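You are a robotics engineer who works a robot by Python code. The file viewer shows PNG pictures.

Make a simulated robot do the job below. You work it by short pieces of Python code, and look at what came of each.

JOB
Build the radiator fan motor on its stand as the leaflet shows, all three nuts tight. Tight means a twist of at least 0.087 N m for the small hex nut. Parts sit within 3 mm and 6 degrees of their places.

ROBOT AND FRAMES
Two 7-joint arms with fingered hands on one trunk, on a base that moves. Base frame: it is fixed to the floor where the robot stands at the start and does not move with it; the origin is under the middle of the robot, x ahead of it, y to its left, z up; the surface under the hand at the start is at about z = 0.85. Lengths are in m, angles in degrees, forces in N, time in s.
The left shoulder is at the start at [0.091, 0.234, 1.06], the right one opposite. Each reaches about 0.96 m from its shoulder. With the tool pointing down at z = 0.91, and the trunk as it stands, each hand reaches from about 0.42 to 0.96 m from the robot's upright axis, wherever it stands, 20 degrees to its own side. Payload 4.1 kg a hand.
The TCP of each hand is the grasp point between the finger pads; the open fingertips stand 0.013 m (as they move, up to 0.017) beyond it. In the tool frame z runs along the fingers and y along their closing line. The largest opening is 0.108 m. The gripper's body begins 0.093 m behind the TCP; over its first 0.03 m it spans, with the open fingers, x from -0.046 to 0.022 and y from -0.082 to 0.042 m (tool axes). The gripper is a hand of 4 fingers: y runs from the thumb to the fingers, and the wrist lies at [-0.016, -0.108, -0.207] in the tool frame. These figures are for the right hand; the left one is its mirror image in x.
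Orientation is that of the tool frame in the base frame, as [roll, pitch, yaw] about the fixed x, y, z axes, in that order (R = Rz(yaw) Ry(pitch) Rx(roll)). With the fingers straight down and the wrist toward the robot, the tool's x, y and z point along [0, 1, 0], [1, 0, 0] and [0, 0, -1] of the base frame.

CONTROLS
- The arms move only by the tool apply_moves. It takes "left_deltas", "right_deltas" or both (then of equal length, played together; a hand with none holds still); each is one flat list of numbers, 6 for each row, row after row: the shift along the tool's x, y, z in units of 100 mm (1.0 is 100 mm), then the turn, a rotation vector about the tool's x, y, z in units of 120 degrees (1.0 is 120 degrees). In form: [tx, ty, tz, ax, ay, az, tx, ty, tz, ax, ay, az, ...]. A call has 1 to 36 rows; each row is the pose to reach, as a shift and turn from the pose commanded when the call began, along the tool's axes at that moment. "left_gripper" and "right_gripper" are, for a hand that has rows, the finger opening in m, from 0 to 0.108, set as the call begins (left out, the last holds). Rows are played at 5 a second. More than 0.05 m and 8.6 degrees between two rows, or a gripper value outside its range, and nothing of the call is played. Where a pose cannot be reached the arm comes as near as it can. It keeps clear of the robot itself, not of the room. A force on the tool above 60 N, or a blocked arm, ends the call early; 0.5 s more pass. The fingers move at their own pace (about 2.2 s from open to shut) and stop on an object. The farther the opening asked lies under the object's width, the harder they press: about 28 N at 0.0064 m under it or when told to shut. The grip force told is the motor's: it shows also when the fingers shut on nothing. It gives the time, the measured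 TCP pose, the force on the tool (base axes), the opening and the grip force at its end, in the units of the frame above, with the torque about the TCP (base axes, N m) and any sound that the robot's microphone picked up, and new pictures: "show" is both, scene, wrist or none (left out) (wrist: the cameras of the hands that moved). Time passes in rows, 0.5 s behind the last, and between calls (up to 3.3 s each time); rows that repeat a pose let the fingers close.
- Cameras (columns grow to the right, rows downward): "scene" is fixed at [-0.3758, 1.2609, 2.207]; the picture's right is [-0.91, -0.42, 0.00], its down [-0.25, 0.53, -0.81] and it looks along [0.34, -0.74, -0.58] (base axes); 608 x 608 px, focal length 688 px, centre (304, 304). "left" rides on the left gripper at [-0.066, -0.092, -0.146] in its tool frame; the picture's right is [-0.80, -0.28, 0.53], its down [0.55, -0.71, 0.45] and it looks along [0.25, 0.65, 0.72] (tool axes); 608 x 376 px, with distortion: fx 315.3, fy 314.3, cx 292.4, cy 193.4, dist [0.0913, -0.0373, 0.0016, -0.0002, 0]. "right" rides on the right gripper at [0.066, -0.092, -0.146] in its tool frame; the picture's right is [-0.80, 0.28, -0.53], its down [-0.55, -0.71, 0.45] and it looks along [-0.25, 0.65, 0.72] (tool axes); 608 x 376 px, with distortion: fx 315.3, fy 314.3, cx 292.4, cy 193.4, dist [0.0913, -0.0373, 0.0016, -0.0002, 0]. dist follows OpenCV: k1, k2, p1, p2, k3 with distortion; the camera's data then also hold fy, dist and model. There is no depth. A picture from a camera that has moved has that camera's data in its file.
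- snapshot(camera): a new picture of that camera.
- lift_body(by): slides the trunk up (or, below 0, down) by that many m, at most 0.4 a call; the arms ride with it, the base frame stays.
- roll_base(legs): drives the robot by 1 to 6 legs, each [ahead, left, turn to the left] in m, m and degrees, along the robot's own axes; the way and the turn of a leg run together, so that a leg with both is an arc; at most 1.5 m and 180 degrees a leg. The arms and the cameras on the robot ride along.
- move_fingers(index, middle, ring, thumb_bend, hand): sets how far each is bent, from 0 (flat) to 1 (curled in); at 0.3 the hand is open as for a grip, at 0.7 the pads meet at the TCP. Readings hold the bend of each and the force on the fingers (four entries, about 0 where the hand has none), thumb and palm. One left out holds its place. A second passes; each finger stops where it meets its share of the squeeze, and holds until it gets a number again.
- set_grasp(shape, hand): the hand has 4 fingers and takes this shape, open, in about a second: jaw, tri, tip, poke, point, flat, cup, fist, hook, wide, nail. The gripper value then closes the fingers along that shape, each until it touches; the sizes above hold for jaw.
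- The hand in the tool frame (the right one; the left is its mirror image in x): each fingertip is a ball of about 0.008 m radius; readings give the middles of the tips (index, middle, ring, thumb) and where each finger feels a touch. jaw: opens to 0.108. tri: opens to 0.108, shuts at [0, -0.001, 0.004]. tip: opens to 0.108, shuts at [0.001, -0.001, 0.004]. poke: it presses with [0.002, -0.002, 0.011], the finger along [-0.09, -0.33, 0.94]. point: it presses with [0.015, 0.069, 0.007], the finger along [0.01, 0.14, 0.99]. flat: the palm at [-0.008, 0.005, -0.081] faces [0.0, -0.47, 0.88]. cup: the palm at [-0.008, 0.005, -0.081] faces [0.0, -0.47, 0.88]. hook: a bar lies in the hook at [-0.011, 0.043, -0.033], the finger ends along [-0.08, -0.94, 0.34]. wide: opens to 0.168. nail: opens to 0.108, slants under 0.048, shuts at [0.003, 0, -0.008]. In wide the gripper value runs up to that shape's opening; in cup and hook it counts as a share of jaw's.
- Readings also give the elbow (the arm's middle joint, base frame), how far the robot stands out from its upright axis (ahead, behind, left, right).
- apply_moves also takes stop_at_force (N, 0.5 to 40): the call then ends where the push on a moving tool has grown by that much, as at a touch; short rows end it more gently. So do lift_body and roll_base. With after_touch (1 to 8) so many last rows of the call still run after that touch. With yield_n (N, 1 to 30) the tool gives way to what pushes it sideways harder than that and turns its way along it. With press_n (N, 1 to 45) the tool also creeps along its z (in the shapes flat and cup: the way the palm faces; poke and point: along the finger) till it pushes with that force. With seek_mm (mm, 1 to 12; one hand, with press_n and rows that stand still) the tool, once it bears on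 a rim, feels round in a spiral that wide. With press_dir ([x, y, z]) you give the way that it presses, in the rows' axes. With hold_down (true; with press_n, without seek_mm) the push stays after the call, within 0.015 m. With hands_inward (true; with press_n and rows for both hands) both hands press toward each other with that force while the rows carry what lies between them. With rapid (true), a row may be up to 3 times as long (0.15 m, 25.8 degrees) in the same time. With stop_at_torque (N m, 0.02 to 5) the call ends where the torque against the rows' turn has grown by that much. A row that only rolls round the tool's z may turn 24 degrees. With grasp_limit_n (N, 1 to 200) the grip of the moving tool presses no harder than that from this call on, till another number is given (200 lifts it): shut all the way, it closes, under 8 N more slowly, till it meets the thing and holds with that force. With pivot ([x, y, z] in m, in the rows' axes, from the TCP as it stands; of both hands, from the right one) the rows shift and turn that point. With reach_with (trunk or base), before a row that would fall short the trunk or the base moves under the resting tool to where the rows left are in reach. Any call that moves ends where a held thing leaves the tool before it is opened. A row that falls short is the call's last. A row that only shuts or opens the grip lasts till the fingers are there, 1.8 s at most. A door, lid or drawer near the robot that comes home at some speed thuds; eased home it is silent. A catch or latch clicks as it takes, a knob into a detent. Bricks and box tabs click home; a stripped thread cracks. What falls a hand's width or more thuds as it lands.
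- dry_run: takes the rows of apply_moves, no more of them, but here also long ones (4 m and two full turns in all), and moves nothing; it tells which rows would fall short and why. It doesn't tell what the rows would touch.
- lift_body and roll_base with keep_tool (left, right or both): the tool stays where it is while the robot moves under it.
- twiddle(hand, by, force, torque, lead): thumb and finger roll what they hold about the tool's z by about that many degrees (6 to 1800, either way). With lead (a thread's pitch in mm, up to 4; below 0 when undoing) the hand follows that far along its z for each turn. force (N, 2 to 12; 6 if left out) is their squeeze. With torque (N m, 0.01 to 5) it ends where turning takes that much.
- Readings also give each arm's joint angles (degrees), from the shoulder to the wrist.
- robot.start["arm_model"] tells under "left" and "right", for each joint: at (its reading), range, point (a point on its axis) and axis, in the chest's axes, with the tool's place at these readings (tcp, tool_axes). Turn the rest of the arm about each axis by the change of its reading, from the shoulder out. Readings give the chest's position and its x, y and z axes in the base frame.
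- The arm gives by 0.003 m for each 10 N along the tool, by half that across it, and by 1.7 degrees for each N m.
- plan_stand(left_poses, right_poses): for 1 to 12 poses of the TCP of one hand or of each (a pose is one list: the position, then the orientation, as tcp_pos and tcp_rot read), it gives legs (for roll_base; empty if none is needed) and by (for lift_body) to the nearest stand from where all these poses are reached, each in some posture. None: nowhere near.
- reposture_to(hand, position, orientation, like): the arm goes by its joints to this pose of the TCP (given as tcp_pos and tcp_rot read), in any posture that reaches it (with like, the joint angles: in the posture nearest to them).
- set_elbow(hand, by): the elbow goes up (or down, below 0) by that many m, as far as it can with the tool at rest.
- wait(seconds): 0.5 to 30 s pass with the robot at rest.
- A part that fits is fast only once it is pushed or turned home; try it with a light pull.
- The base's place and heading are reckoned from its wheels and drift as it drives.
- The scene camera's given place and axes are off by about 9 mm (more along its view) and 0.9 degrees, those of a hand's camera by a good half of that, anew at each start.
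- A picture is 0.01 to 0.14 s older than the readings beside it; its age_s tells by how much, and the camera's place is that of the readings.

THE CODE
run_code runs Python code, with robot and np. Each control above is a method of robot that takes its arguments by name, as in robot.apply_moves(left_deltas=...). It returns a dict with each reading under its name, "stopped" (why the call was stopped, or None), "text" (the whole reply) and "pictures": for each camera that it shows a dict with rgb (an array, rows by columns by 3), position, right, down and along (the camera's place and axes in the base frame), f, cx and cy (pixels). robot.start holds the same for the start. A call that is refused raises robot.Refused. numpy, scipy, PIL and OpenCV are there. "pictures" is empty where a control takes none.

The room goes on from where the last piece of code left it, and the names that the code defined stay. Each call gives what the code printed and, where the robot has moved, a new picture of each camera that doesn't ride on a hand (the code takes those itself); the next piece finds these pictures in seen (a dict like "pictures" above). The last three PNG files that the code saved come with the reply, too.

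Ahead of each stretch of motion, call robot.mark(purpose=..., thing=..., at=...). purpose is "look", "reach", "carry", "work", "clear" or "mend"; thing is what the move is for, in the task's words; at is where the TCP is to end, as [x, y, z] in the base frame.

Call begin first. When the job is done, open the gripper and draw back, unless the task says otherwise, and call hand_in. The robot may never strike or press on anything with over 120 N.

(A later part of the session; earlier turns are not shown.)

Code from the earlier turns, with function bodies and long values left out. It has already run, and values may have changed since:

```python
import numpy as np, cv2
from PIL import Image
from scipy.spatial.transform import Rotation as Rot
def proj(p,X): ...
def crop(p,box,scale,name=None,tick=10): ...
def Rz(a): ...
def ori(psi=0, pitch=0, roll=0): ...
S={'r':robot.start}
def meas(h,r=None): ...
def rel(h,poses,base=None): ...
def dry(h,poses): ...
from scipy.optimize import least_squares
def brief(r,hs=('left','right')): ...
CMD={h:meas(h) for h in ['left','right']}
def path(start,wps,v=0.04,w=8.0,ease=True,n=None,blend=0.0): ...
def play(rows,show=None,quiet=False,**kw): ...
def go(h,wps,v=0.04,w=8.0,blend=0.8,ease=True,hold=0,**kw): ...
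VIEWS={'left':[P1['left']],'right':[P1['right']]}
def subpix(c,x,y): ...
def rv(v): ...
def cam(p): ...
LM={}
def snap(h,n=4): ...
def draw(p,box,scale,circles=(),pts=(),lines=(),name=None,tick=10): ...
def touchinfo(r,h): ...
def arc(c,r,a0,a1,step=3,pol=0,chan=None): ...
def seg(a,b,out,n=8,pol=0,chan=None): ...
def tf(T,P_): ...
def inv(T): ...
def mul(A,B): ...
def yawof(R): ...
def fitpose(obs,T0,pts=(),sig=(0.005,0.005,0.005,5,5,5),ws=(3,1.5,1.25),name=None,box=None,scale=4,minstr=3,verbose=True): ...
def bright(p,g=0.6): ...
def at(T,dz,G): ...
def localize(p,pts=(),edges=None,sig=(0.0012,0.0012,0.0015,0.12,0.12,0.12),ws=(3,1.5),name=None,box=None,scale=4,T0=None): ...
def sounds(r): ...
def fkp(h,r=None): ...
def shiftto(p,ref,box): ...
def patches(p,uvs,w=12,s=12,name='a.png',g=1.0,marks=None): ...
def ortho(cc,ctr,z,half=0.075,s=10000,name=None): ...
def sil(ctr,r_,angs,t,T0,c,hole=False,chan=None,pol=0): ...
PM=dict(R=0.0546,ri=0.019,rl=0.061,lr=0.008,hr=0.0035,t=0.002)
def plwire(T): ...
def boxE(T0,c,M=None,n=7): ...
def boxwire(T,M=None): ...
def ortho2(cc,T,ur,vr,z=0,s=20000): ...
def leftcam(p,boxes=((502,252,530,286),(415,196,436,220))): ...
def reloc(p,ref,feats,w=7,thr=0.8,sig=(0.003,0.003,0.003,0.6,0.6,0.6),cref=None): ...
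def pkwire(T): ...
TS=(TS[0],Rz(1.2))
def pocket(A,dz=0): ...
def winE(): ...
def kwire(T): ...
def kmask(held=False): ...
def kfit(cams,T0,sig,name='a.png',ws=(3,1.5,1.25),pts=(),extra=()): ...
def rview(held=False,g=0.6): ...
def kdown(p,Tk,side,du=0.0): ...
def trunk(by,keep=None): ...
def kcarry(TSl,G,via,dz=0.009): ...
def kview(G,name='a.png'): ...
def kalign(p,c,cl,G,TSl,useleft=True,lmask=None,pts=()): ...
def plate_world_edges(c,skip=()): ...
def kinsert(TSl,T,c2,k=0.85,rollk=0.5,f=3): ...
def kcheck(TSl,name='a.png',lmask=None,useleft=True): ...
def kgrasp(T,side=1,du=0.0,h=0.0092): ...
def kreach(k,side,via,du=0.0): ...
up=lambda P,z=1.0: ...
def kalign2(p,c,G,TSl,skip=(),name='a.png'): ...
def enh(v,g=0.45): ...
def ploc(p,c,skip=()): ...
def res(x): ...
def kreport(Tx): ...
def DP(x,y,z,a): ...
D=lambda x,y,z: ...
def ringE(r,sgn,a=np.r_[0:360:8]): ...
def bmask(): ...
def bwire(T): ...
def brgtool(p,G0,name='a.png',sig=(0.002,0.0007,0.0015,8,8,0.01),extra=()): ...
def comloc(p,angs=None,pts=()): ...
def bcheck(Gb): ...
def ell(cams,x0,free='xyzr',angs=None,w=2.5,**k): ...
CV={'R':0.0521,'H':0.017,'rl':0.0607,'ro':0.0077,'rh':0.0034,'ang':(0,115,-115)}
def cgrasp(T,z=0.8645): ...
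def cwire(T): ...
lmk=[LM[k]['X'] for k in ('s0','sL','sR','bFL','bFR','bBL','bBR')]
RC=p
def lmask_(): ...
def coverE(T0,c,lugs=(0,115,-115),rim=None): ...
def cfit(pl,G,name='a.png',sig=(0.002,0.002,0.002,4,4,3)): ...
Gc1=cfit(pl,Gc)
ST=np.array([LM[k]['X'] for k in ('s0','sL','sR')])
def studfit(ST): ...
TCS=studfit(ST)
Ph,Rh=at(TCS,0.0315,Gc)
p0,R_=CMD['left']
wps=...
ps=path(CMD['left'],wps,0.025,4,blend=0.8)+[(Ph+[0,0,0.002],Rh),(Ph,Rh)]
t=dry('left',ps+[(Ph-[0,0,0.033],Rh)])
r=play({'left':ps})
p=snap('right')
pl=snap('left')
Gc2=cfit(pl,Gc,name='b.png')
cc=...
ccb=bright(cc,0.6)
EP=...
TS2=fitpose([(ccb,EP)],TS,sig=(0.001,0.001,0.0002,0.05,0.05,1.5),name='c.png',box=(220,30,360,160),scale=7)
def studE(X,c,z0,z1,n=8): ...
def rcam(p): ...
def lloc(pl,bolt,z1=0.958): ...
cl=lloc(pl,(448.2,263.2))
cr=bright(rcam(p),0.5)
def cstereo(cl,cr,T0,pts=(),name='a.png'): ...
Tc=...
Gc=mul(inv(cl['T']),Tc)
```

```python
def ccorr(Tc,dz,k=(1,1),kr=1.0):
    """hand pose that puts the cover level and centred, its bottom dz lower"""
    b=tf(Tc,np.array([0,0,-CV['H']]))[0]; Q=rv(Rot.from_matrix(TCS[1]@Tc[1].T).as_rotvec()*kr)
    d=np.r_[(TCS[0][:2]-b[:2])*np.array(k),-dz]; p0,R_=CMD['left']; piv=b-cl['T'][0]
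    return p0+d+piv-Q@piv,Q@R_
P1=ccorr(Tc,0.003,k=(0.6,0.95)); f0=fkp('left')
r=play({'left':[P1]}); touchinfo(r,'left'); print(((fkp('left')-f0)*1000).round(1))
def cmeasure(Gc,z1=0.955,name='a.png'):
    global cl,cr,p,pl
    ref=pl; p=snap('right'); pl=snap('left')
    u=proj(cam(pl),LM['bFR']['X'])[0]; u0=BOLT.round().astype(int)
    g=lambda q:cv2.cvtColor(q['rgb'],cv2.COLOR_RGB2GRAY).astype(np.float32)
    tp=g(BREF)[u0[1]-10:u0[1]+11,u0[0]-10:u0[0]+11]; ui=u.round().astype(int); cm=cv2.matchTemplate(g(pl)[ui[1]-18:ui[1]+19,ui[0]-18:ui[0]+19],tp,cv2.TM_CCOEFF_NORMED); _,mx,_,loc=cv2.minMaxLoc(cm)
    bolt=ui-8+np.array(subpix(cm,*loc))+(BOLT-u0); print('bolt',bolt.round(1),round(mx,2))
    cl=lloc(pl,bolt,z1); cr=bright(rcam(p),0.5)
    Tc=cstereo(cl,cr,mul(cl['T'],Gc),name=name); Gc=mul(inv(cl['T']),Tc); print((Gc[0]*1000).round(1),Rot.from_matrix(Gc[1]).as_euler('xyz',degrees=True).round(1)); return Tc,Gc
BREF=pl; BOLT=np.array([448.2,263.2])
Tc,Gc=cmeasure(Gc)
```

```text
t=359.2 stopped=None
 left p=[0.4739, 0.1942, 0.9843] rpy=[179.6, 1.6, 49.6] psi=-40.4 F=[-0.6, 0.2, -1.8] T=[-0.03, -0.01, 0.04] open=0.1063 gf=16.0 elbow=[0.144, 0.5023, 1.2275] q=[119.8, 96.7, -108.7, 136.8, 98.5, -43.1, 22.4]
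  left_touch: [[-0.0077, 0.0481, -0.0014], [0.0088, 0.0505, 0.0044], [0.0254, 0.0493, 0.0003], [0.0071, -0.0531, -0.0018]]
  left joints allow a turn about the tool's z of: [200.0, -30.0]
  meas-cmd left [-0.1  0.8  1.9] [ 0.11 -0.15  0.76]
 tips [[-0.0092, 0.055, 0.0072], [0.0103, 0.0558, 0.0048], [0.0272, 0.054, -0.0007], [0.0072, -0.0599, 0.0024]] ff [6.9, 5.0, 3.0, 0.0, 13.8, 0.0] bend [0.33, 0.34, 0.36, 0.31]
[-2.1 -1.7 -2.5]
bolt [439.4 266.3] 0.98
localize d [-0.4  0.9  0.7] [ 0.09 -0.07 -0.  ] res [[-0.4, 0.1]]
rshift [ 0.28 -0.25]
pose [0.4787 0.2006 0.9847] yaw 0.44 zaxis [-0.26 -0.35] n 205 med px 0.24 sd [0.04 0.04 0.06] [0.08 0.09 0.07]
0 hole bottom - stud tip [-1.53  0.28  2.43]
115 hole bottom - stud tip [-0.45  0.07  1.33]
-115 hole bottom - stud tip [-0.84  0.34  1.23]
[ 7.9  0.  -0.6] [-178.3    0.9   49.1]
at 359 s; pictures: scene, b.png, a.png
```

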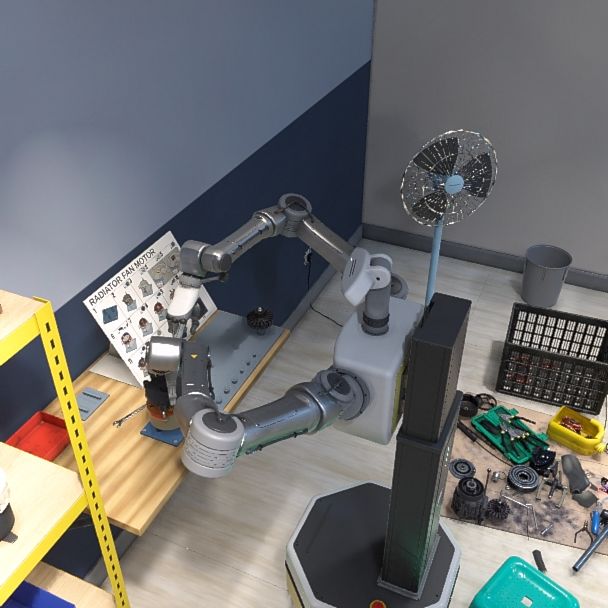

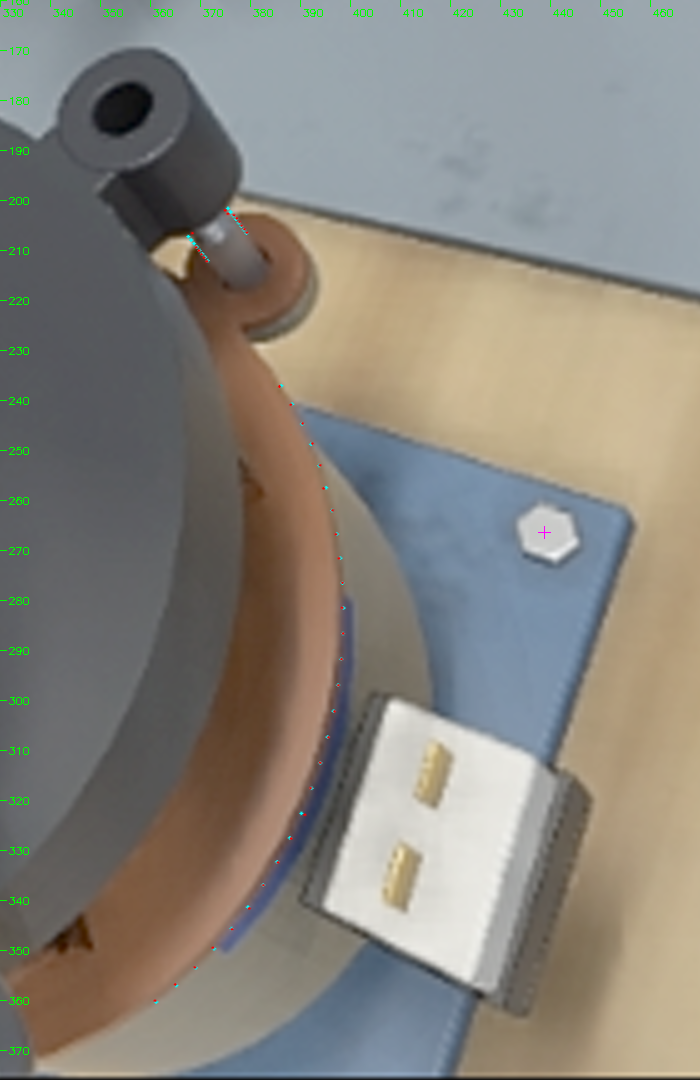

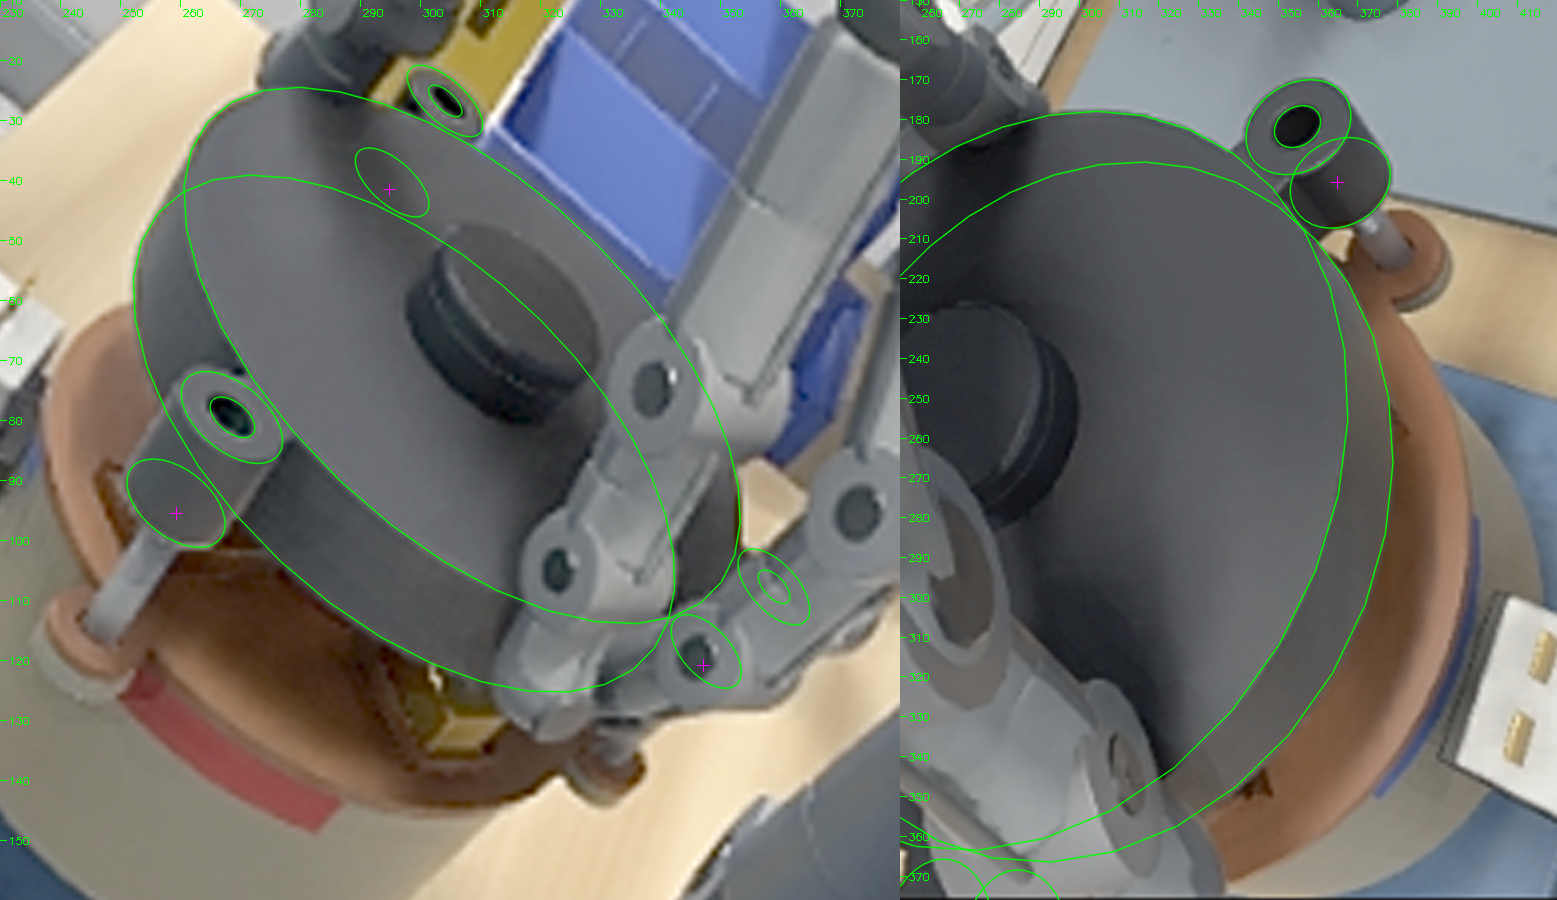

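```python
P1,R1=ccorr(Tc,0.0005,k=(0.9,0.9),kr=0.8); f0=fkp('left')
zs=(0,0.0015,0.0035,0.006,0.009,0.013,0.017,0.021,0.024,0.0265,0.0285,0.030)
r=play({'left':[(P1-[0,0,z],R1) for z in zs]},stop_at_force=7); touchinfo(r,'left'); sounds(r); print(((fkp('left')-f0)*1000).round(1))
Tc,Gc=cmeasure(Gc,z1=0.9465)
```

```text
t=362.1 stopped=None
 left p=[0.4733, 0.1898, 0.9578] rpy=[179.1, 2.3, 50.5] psi=-39.5 F=[-5.2, -3.7, 8.1] T=[0.11, -0.14, 0.48] open=0.1018 gf=15.9 elbow=[0.1427, 0.501, 1.2207] q=[115.7, 96.3, -110.0, 138.1, 92.2, -39.3, 26.2]
  left joints allow a turn about the tool's z of: [200.0, -30.0]
  meas-cmd left [-1.6 -3.4  5.8] [-0.46 -0.28  1.61]
 tips [[-0.0087, 0.0506, 0.0069], [0.0116, 0.0545, 0.0046], [0.0272, 0.0535, 0.0006], [0.0071, -0.0561, 0.0028]] ff [0.1, 0.1, 0.1, 0.0, 0.1, 0.0] bend [0.35, 0.35, 0.36, 0.31]
[ -0.1  -2.6 -25.4]
bolt [432.5 263.5] 0.94
localize d [-1.3  0.7  2.5] [ 0.01 -0.    0.02] res [[-2.5, 0.0]]
rshift [0.98 0.18]
pose [0.4776 0.1967 0.96  ] yaw 0.95 zaxis [0.43 0.34] n 125 med px 0.39 sd [0.06 0.06 0.08] [0.1  0.17 0.14]
0 hole bottom - stud tip [ -2.92  -3.25 -22.95]
115 hole bottom - stud tip [ -2.32  -4.24 -23.65]
-115 hole bottom - stud tip [ -1.73  -3.96 -22.45]
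[ 7.1  0.4 -0.3] [-178.     0.3   49.6]
at 363 s; pictures: scene, b.png, a.png
```

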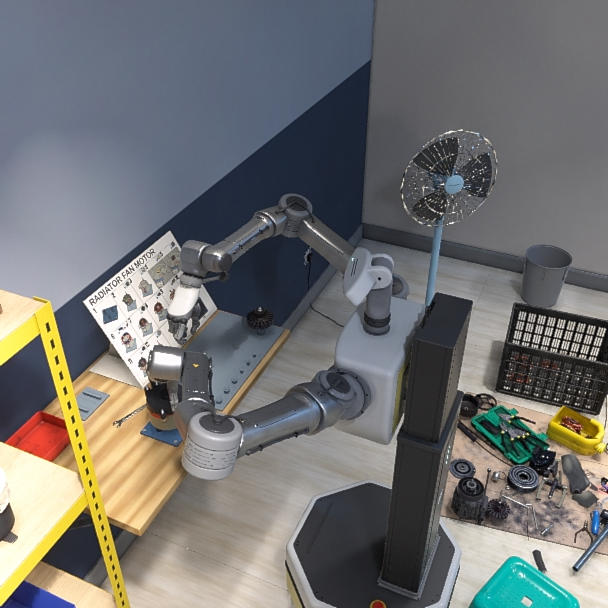

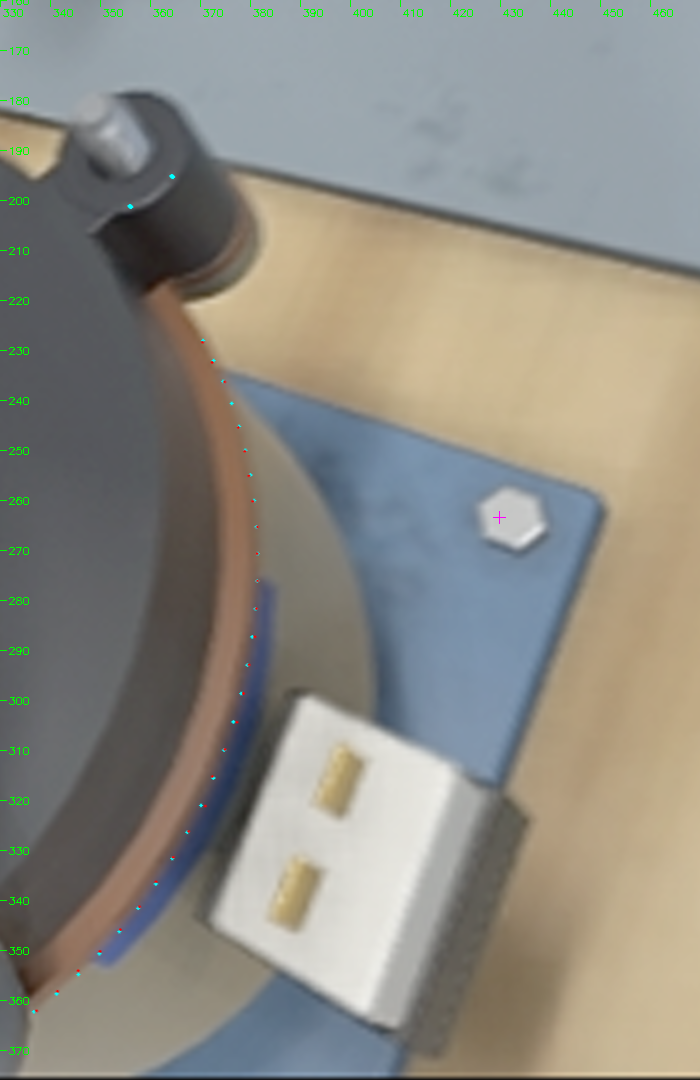

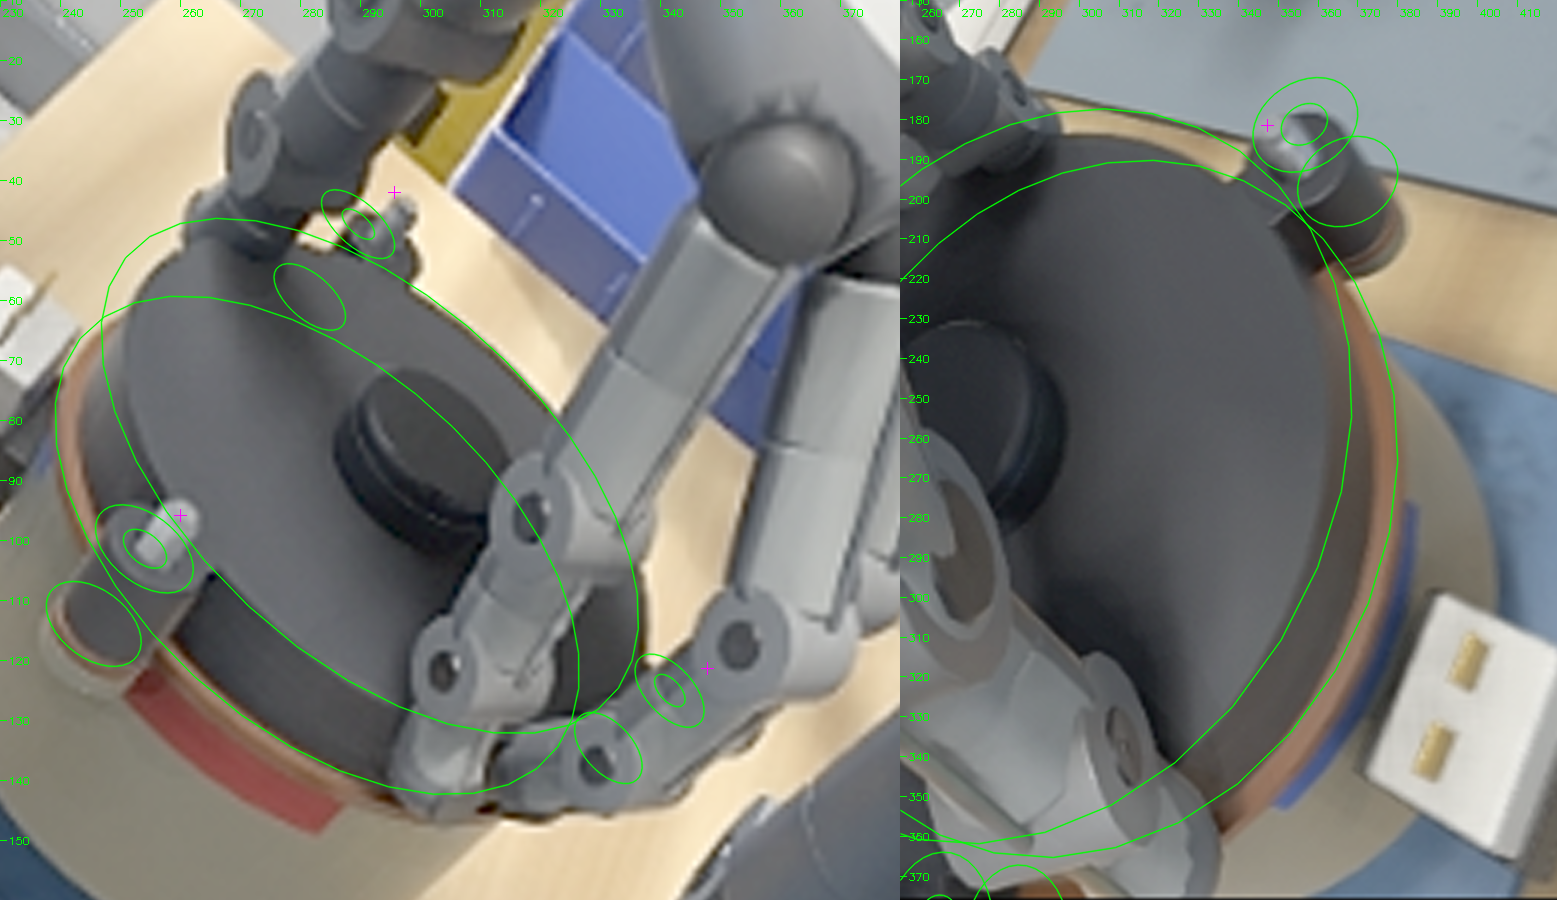

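```python
print(r['text'][:1500])
r=robot.wait(seconds=0.5); S['r']=r; brief(r,['left']); touchinfo(r,'left'); sounds(r)
p=snap('right'); pl=snap('left'); cr=bright(rcam(p),0.5)
Image.fromarray(np.hstack([draw(cr,(200,20,370,170),6,lines=cwire(TCS),pts=ST),crop(bright(pl,0.5),(255,150,420,376),900/226)[:900]])).save('a.png')
```

```text
time_s: 362.1
left_tcp_pos: [0.4733, 0.1898, 0.9578]
left_tcp_rot: [179.1, 2.3, 50.5]
left_force: [-5.2, -3.7, 8.1]
left_wrist_torque: [0.11, -0.14, 0.48]
left_opening: 0.1018
left_gripper_force: 15.9
left_shape: wide
left_bend: [0.35, 0.35, 0.36, 0.31]
left_finger forces: [0.1, 0.1, 0.1, 0.0, 0.1, 0.0]
left_fingertips: [[-0.0087, 0.0506, 0.0069], [0.0116, 0.0545, 0.0046], [0.0272, 0.0535, 0.0006], [0.0071, -0.0561, 0.0028]]
left_joint angles: [115.7, 96.3, -110.0, 138.1, 92.2, -39.3, 26.2]
left_elbow: [0.1427, 0.501, 1.2207]
right_tcp_pos: [0.5256, 0.0097, 0.9951]
right_tcp_rot: [180.0, -0.3, -179.9]
right_force: [1.1, -0.7, -0.2]
right_wrist_torque: [0.03, 0.03, 0.05]
right_opening: 0.0319
right_gripper_force: 0.1
right_shape: nail
right_bend: [0.66, 0.93, 0.95, 0.29]
right_finger forces: [0.0, 0.0, 0.0, 0.0, 0.0, 0.1]
right_fingertips: [[0.0011, 0.0237, -0.0085], [-0.0092, -0.0037, -0.0505], [-0.0271, -0.0081, -0.0596], [0.0003, -0.0254, -0.0099]]
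right_joint angles: [103.4, 43.1, -75.9, 102.9, 116.3, -52.9, -11.1]
right_elbow: [0.3989, -0.412, 1.2047]
left joints allow a turn about the tool's z of: [200.0, -30.0]
trunk travel left (down, up): [-0.556, 0.384]
robot x, y, heading: [-0.0407, -0.0697, 0.1]
stands out: [0.625, 0.289, 0.655, 0.398]
chest position: [-0.0381, -0.0712, 1.0498]
chest axes: [[1.0, -0.0008, -0.0017], [0.0008, 1.0, -0.0001], [0.0017, 0.0001, 1.0]]
t=366.4 stopped=None
 left p=[0.4745, 0.192, 0.9608] rpy=[178.4, 2.0, 49.9] psi=-40.0 F=[-6.5, -0.9, 18.9] T=[-0.68, -0.73, 0.69] open=0.1018 gf=16.5 elbow=[0.1448, 0.5049, 1.2197] q=[115.8, 96.7, -109.8, 137.9, 92.7, -39.0, 25.2]
  left_mean force: [-4.49, 0.58, 13.64]
  left_touch: [[-0.0084, 0.0458, 0.0047], [0.0102, 0.0501, 0.0045], None, [0.0067, -0.0536, 0.0011]]
  right_mean force: [0.06, 0.15, -0.07]
 tips [[-0.0087, 0.0493, 0.0071], [0.0116, 0.0545, 0.0046], [0.0288, 0.0509, 0.0001], [0.0068, -0.0569, 0.0023]] ff [2.8, 0.7, 0.1, 0.0, 8.9, 0.0] bend [0.35, 0.36, 0.38, 0.31]
rshift [1.21 0.07]
at 367 s; pictures: scene, a.png
```

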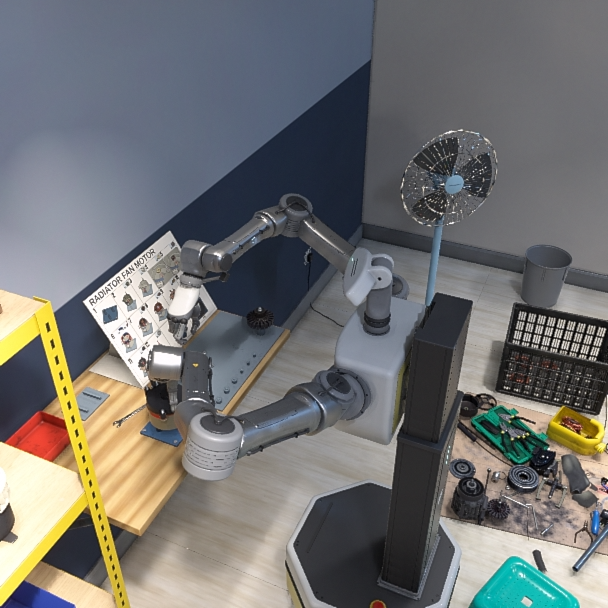

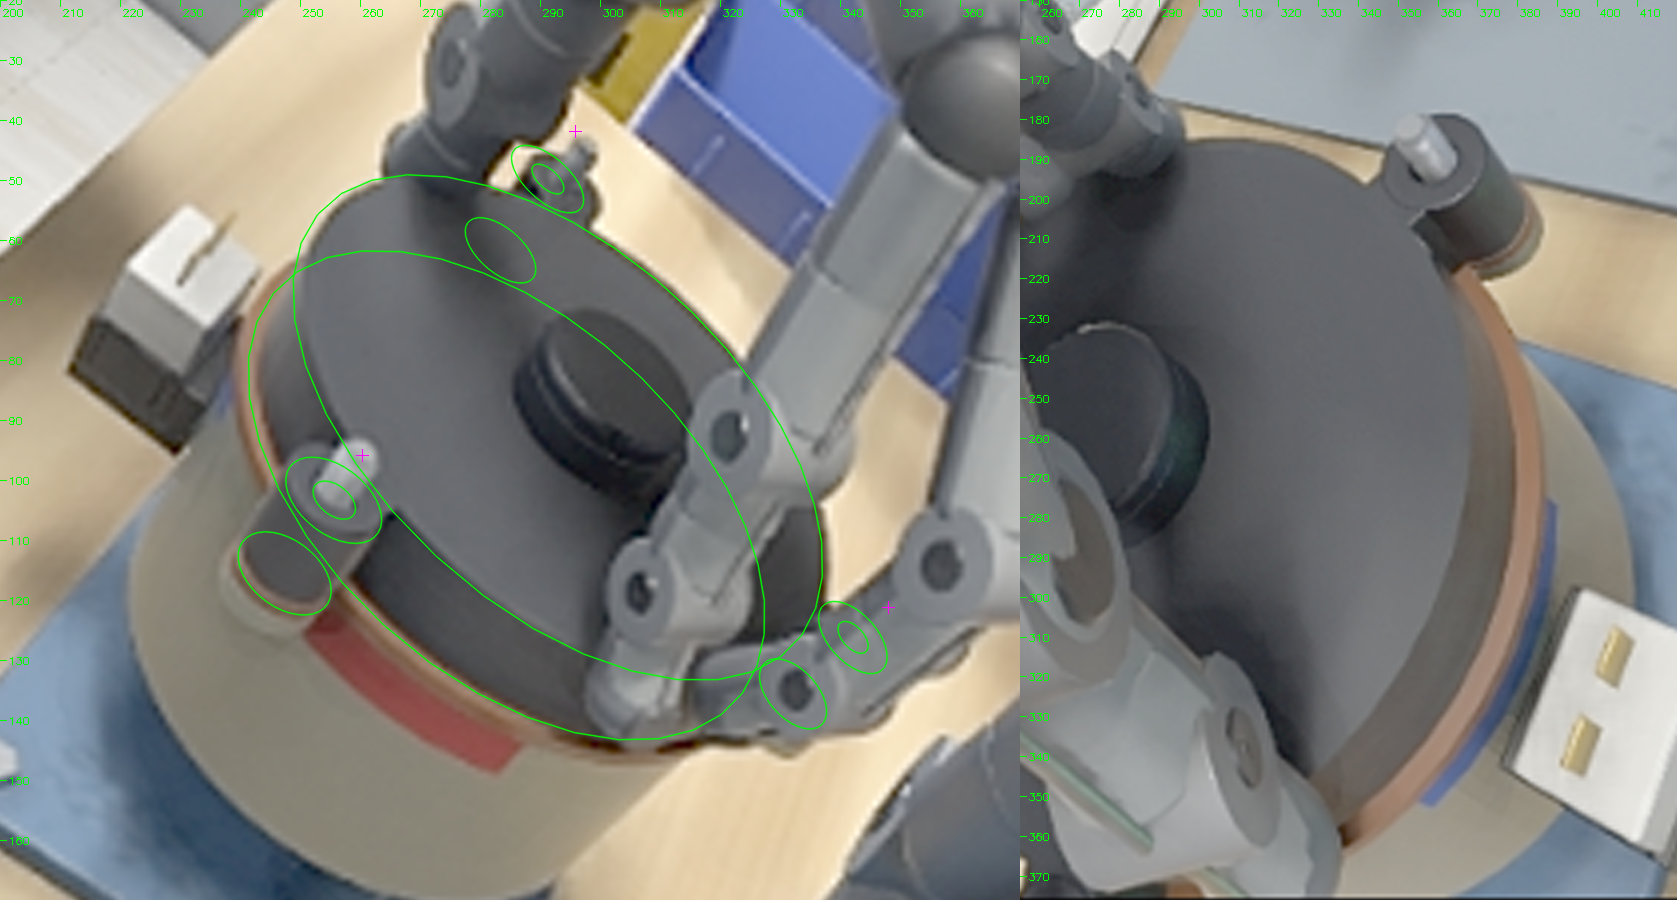

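```python
NU=[np.array([0.496,-0.047,0.861]),np.array([0.539,-0.036,0.861]),np.array([0.544,-0.089,0.861])]
rows_=[]
for X in NU:
    c_=[]
    for i,v in enumerate(VIEWS['right']):
        cc=cam(v); d=X-cc['position']; u=proj(cc,X)[0]
        if d@cc['along']>0.6*np.linalg.norm(d) and 15<u[0]<593 and 15<u[1]<361 and not (u[0]>275 and u[1]>90 and (u[0]>305 or u[1]>255)): c_.append((np.linalg.norm(d),i))
    c_.sort(); sel=[]
    for d,i in c_:
        if all(np.linalg.norm(cam(VIEWS['right'][i])['position']-cam(VIEWS['right'][j])['position'])>0.02 for _,j in sel): sel.append((d,i))
    sel=sel[:6]; print([(round(d,3),i) for d,i in sel])
    ims=[ortho(bright(cam(VIEWS['right'][i]),0.7),X,0.861,half=0.0125,s=12000) for d,i in sel]; ims+=[ims[0]*0]*(6-len(ims)); rows_.append(np.hstack(ims))
Image.fromarray(np.vstack(rows_)).save('a.png')
```

```text
[(np.float64(0.175), 39), (np.float64(0.194), 13), (np.float64(0.201), 41), (np.float64(0.203), 53), (np.float64(0.22), 54), (np.float64(0.238), 11)]
[(np.float64(0.177), 47), (np.float64(0.189), 39), (np.float64(0.189), 53), (np.float64(0.207), 45), (np.float64(0.213), 41), (np.float64(0.22), 52)]
[(np.float64(0.181), 39), (np.float64(0.206), 41), (np.float64(0.226), 45), (np.float64(0.41), 3), (np.float64(0.451), 2)]
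at 367 s; pictures: a.png
```

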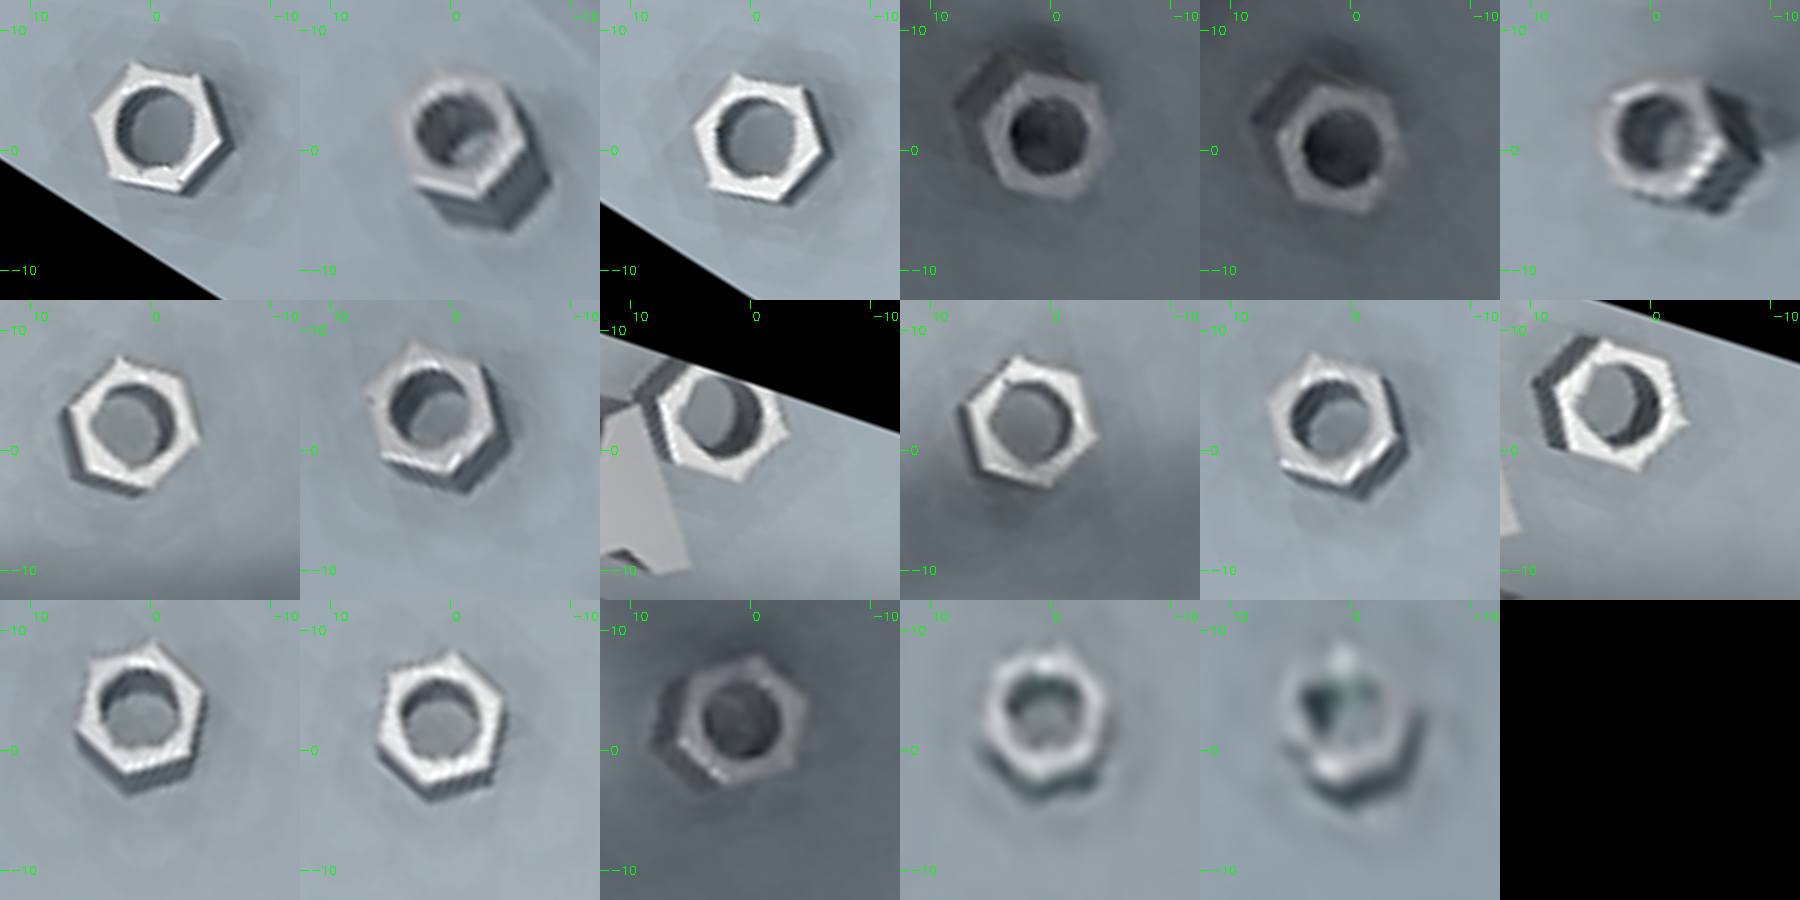

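```python
NT={1:(np.array([0.4972,-0.0473,0.861]),Rz(47.5)),2:(np.array([0.5413,-0.0344,0.861]),Rz(44)),3:(np.array([0.5467,-0.0882,0.861]),Rz(77))}
def ngrasp(T,z,off=(0.0008,-0.001,0)):
    Rr=ori(yawof(T[1]),0); return np.r_[T[0][:2],z]-Rr@np.array(off),Rr
pL,RL=CMD['left']; pm=meas('left')[0]; print(((pm-pL)*1000).round(1))
robot.mark(purpose='clear',thing='cover',at=[0.463,0.372,1.06])
LL=[(pL+[0,0,z],RL) for z in (0.006,0.009,0.012)]
r=play({'left':LL},left_gripper=0.128); touchinfo(r,'left'); sounds(r)
pL,RL=CMD['left']; LLw=[(pL+[0,0,0.025],RL),(pL+[-0.002,0.02,0.06],RL),(np.array([0.463,0.372,1.06]),ori(-23,0))]
Pn,Rn=ngrasp(NT[1],0.8605)
RRw=[(Pn+[0.003,0.006,0.06],ori(54,0)),(Pn+[0,0,0.024],Rn)]
robot.mark(purpose='reach',thing='hex nut',at=Pn.tolist())
n=11
LL=path(CMD['left'],LLw,n=n,blend=0.5); RR=path(CMD['right'],RRw,n=n-2,blend=0.6)+[(Pn+[0,0,0.020],Rn),(Pn+[0,0,0.018],Rn)]
t=robot.dry_run(left_deltas=rel('left',LL+[LL[-1]]),right_deltas=rel('right',RR+[(Pn,Rn)]))['text']; print(t[:100]); assert t.startswith('every row')
r=play({'left':LL,'right':RR},right_gripper=0.021); touchinfo(r,'right')
p=snap('right'); pl=snap('left'); LN=pl
def nwire(T,h=0.005):
    a=np.radians(np.r_[30:391:60]); Hx=np.c_[np.cos(a),np.sin(a),0*a]*0.00577; b=np.radians(np.r_[0:361:20])
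    return [tf(T,Hx),tf(T,Hx-[0,0,h]),tf(T,np.c_[np.cos(b),np.sin(b),0*b]*0.0032)]
c=bright(cam(p),0.6); u=proj(c,NT[1][0])[0].round().astype(int)
Image.fromarray(draw(c,(u[0]-35,u[1]-50,u[0]+55,u[1]+35),10,lines=nwire(NT[1]))).save('a.png')
Image.fromarray(draw(bright(cam(pl),0.6),(330,30,608,300),3.5,pts=lmk,lines=cwire(TCS),tick=20)).save('b.png')
```

```text
[-0.4 -1.2  8.8]
t=368.1 stopped=None
 left p=[0.4759, 0.1934, 0.9646] rpy=[179.5, 2.1, 49.4] psi=-40.6 F=[-0.4, -0.3, 0.3] T=[-0.01, 0.0, 0.01] open=0.1233 gf=0.1 elbow=[0.1448, 0.5007, 1.223] q=[116.6, 96.5, -108.9, 137.3, 95.4, -40.8, 23.4]
  left joints allow a turn about the tool's z of: [200.0, -30.0]
  meas-cmd left [1.  0.2 0.6] [-0.05 -0.1   0.5 ]
 tips [[-0.0086, 0.0706, 0.0004], [0.01, 0.072, -0.0024], [0.0278, 0.0715, -0.0056], [0.0097, -0.0715, -0.0037]] ff [0.0, 0.0, 0.0, 0.1, 0.1, 0.0] bend [0.23, 0.25, 0.24, 0.03]
every row is in reach
left fingertips at the last pose, as now bent (base frame): [[0.525, 0.337, 1.
t=371.6 stopped=None
 left p=[0.4624, 0.3737, 1.061] rpy=[-179.8, 0.0, 67.6] psi=-22.4 F=[0.6, 0.5, -0.3] T=[-0.01, 0.01, 0.0] open=0.1232 gf=0.1 elbow=[0.0433, 0.5271, 1.1858] q=[124.9, 112.8, -102.9, 123.1, 107.1, -64.7, 12.3]
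 right p=[0.4962, -0.0488, 0.8788] rpy=[-180.0, 0.0, 137.6] psi=47.6 F=[-0.1, -0.3, -0.9] T=[-0.02, 0.02, -0.01] open=0.0207 gf=0.2 elbow=[0.3827, -0.471, 1.1786] q=[99.0, 51.1, -96.0, 130.0, 55.7, -47.5, 69.4]
  left joints allow a turn about the tool's z of: [180.0, -170.0]
  right joints allow a turn about the tool's z of: [140.0, -30.0]
  meas-cmd left [-0.6  1.7  1. ] [0.08 0.18 0.6 ]
  meas-cmd right [-2.3 -1.7  0.3] [-0.   0.   0.1]
 tips [[0.002, 0.0178, -0.0071], [-0.0092, -0.0037, -0.0505], [-0.0271, -0.0081, -0.0596], [0.0004, -0.0185, -0.0087]] ff [0.0, 0.1, 0.1, 0.0, 0.1, 0.0] bend [0.7, 0.93, 0.95, 0.29]
at 372 s; pictures: scene, a.png, b.png
```

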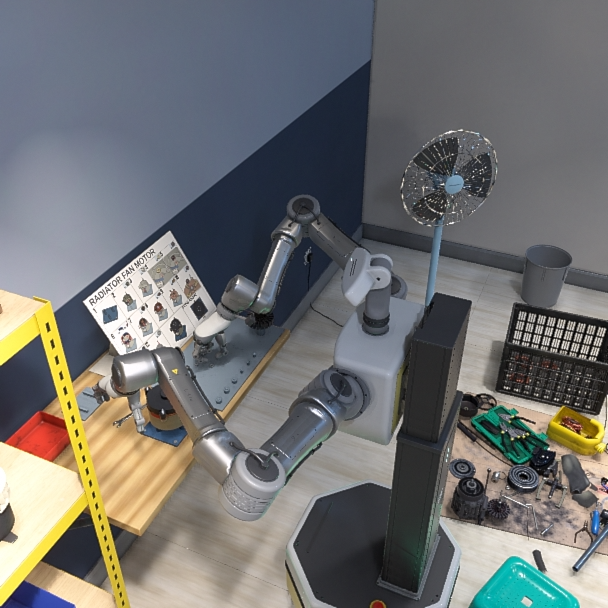

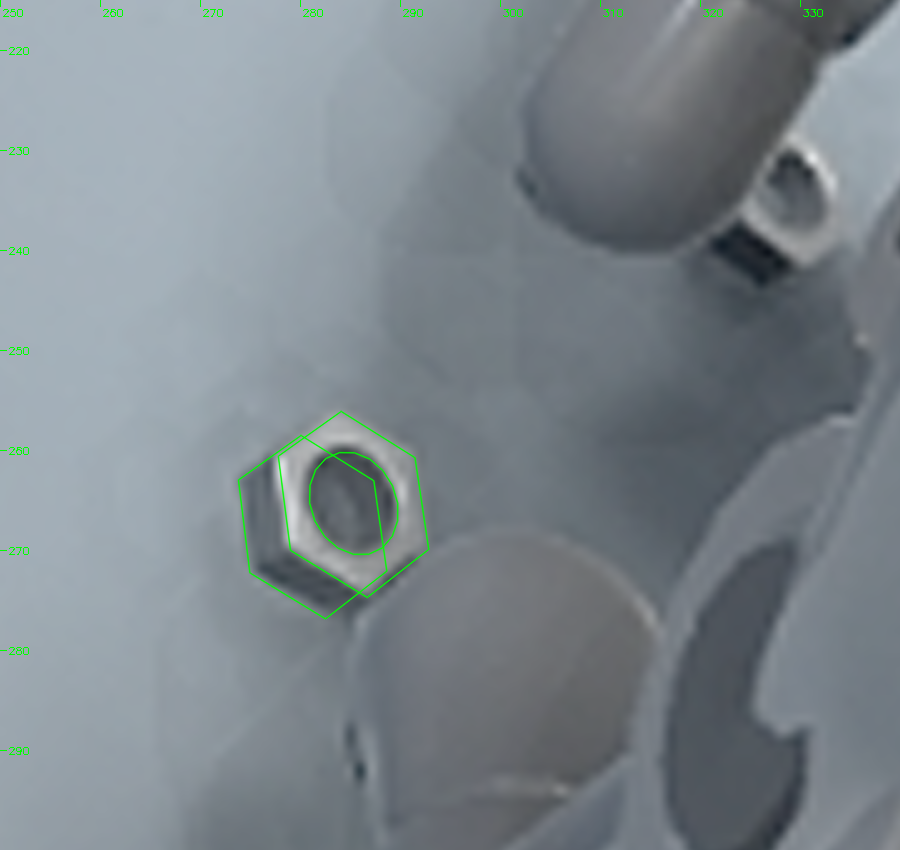

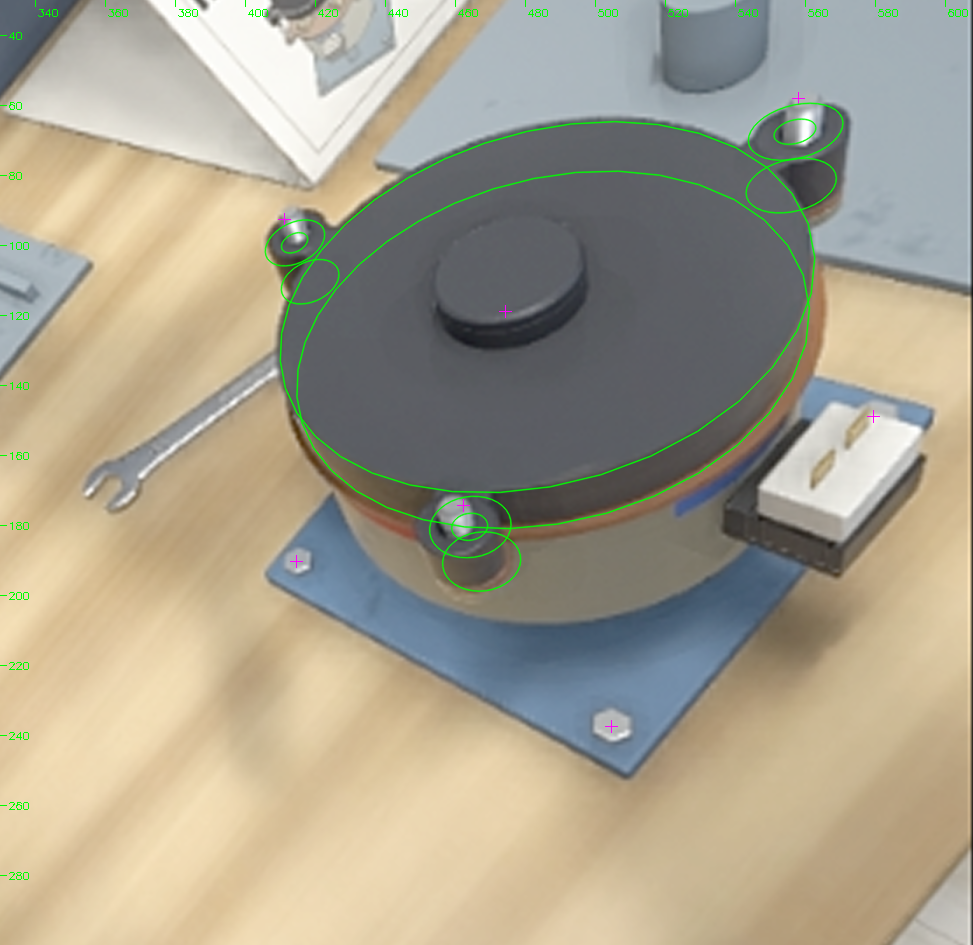

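```python
def nutE(T0,c,hole=True,top=True):
    o=tf(inv(T0),c['position'])[0]; E=[]; dn=np.array([0,0,-0.005])
    for k in range(6):
        a=Rz(60*k-30)@[0.00577,0,0]; b=Rz(60*k+30)@[0.00577,0,0]; n=Rz(60*k)@[1.,0,0]; vis=(o-a)@n>0.01
        a,b=a+(b-a)*0.1,b+(a-b)*0.1
        if vis: E.append(seg(a+dn,b+dn,n,4))
        if top or not vis: E.append(seg(a,b,n,4))
    if hole: E.append(arc((0,0,0),0.0032,0,340,20,pol=1))
    return E
def nmask(open_=True):
    m=np.full((376,608),255,np.uint8)
    if open_: cv2.fillPoly(m,[np.array([(283,300),(284,277),(291,268),(301,265),(311,268),(316,272),(322,256),(340,245),(400,200),(400,376),(283,376)])],0); cv2.fillPoly(m,[np.array([(300,222),(300,236),(308,242),(318,242),(340,215),(320,200)])],0)
    return m
def nfit(cams,T0,sig,name='a.png',ws=(2.5,1.5,1.25),**k):
    T=fitpose([(c_,nutE(T0,c_,**k)) for c_ in cams],T0,sig=sig,ws=ws,minstr=5); ims=[]
    for c_ in cams:
        u=proj(c_,T[0])[0].round().astype(int); ims.append(draw(c_,(u[0]-30,u[1]-30,u[0]+30,u[1]+30),14,lines=nwire(T),tick=5))
    if name: Image.fromarray(np.hstack(ims)).save(name)
    return T
c['emask']=nmask(); Tn=nfit([c],NT[1],(0.002,0.002,0.0002,0.05,0.05,2),name=None)
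def ndown(c,Tn,off=(0.0012,-0.0005,0)):
    e=c['T'][0]-CMD['right'][0]; print('track',(e*1000).round(1)); Pn,Rn=ngrasp(Tn,0.8605,off); Pn=Pn-0.5*np.r_[e[:2],0]
    r=go('right',[(Pn+[0,0,0.008],Rn),(Pn,Rn)],v=0.008,stop_at_force=4); touchinfo(r,'right')
    p=snap('right'); c=bright(cam(p),0.6); c['emask']=nmask(); T=nfit([c],Tn,(0.002,0.002,0.0003,0.05,0.05,1))
    g=mul(inv(c['T']),T); print('nut in tool',(g[0]*1000).round(1),'yaw',round(yawof(T[1])-(yawof(c['T'][1])-90),1)); return p,c,T,g
p,c,Tn,g=ndown(c,Tn)
```

```text
pose [ 0.4971 -0.0471  0.861 ] yaw 48.14 zaxis [-0. -0.] n 45 med px 0.21 sd [0.15 0.07 0.2 ] [0.05 0.05 1.58]
track [-1.4 -2.2  1.1]
t=373.1 stopped=None
 right p=[0.4989, -0.0473, 0.8612] rpy=[-179.7, -0.1, 138.0] psi=48.0 F=[0.8, 0.3, -0.2] T=[0.01, 0.0, 0.0] open=0.0207 gf=0.1 elbow=[0.3889, -0.4664, 1.1616] q=[96.7, 50.1, -96.5, 129.2, 53.1, -47.3, 69.4]
  right joints allow a turn about the tool's z of: [110.0, -30.0]
  meas-cmd right [-0.1 -0.9  0.7] [-0.16  0.27 -0.14]
 tips [[0.002, 0.0178, -0.0071], [-0.0092, -0.0037, -0.0505], [-0.0271, -0.0081, -0.0596], [0.0004, -0.0185, -0.0087]] ff [0.0, 0.0, 0.0, 0.0, 0.0, 0.1] bend [0.7, 0.93, 0.95, 0.29]
pose [ 0.4971 -0.0469  0.8609] yaw 48.23 zaxis [-0. -0.] n 39 med px 0.12 sd [0.23 0.08 0.29] [0.05 0.05 0.93]
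nut in tool [ 1.8 -0.7  0.4] yaw 0.2
at 373 s; pictures: scene, a.png
```

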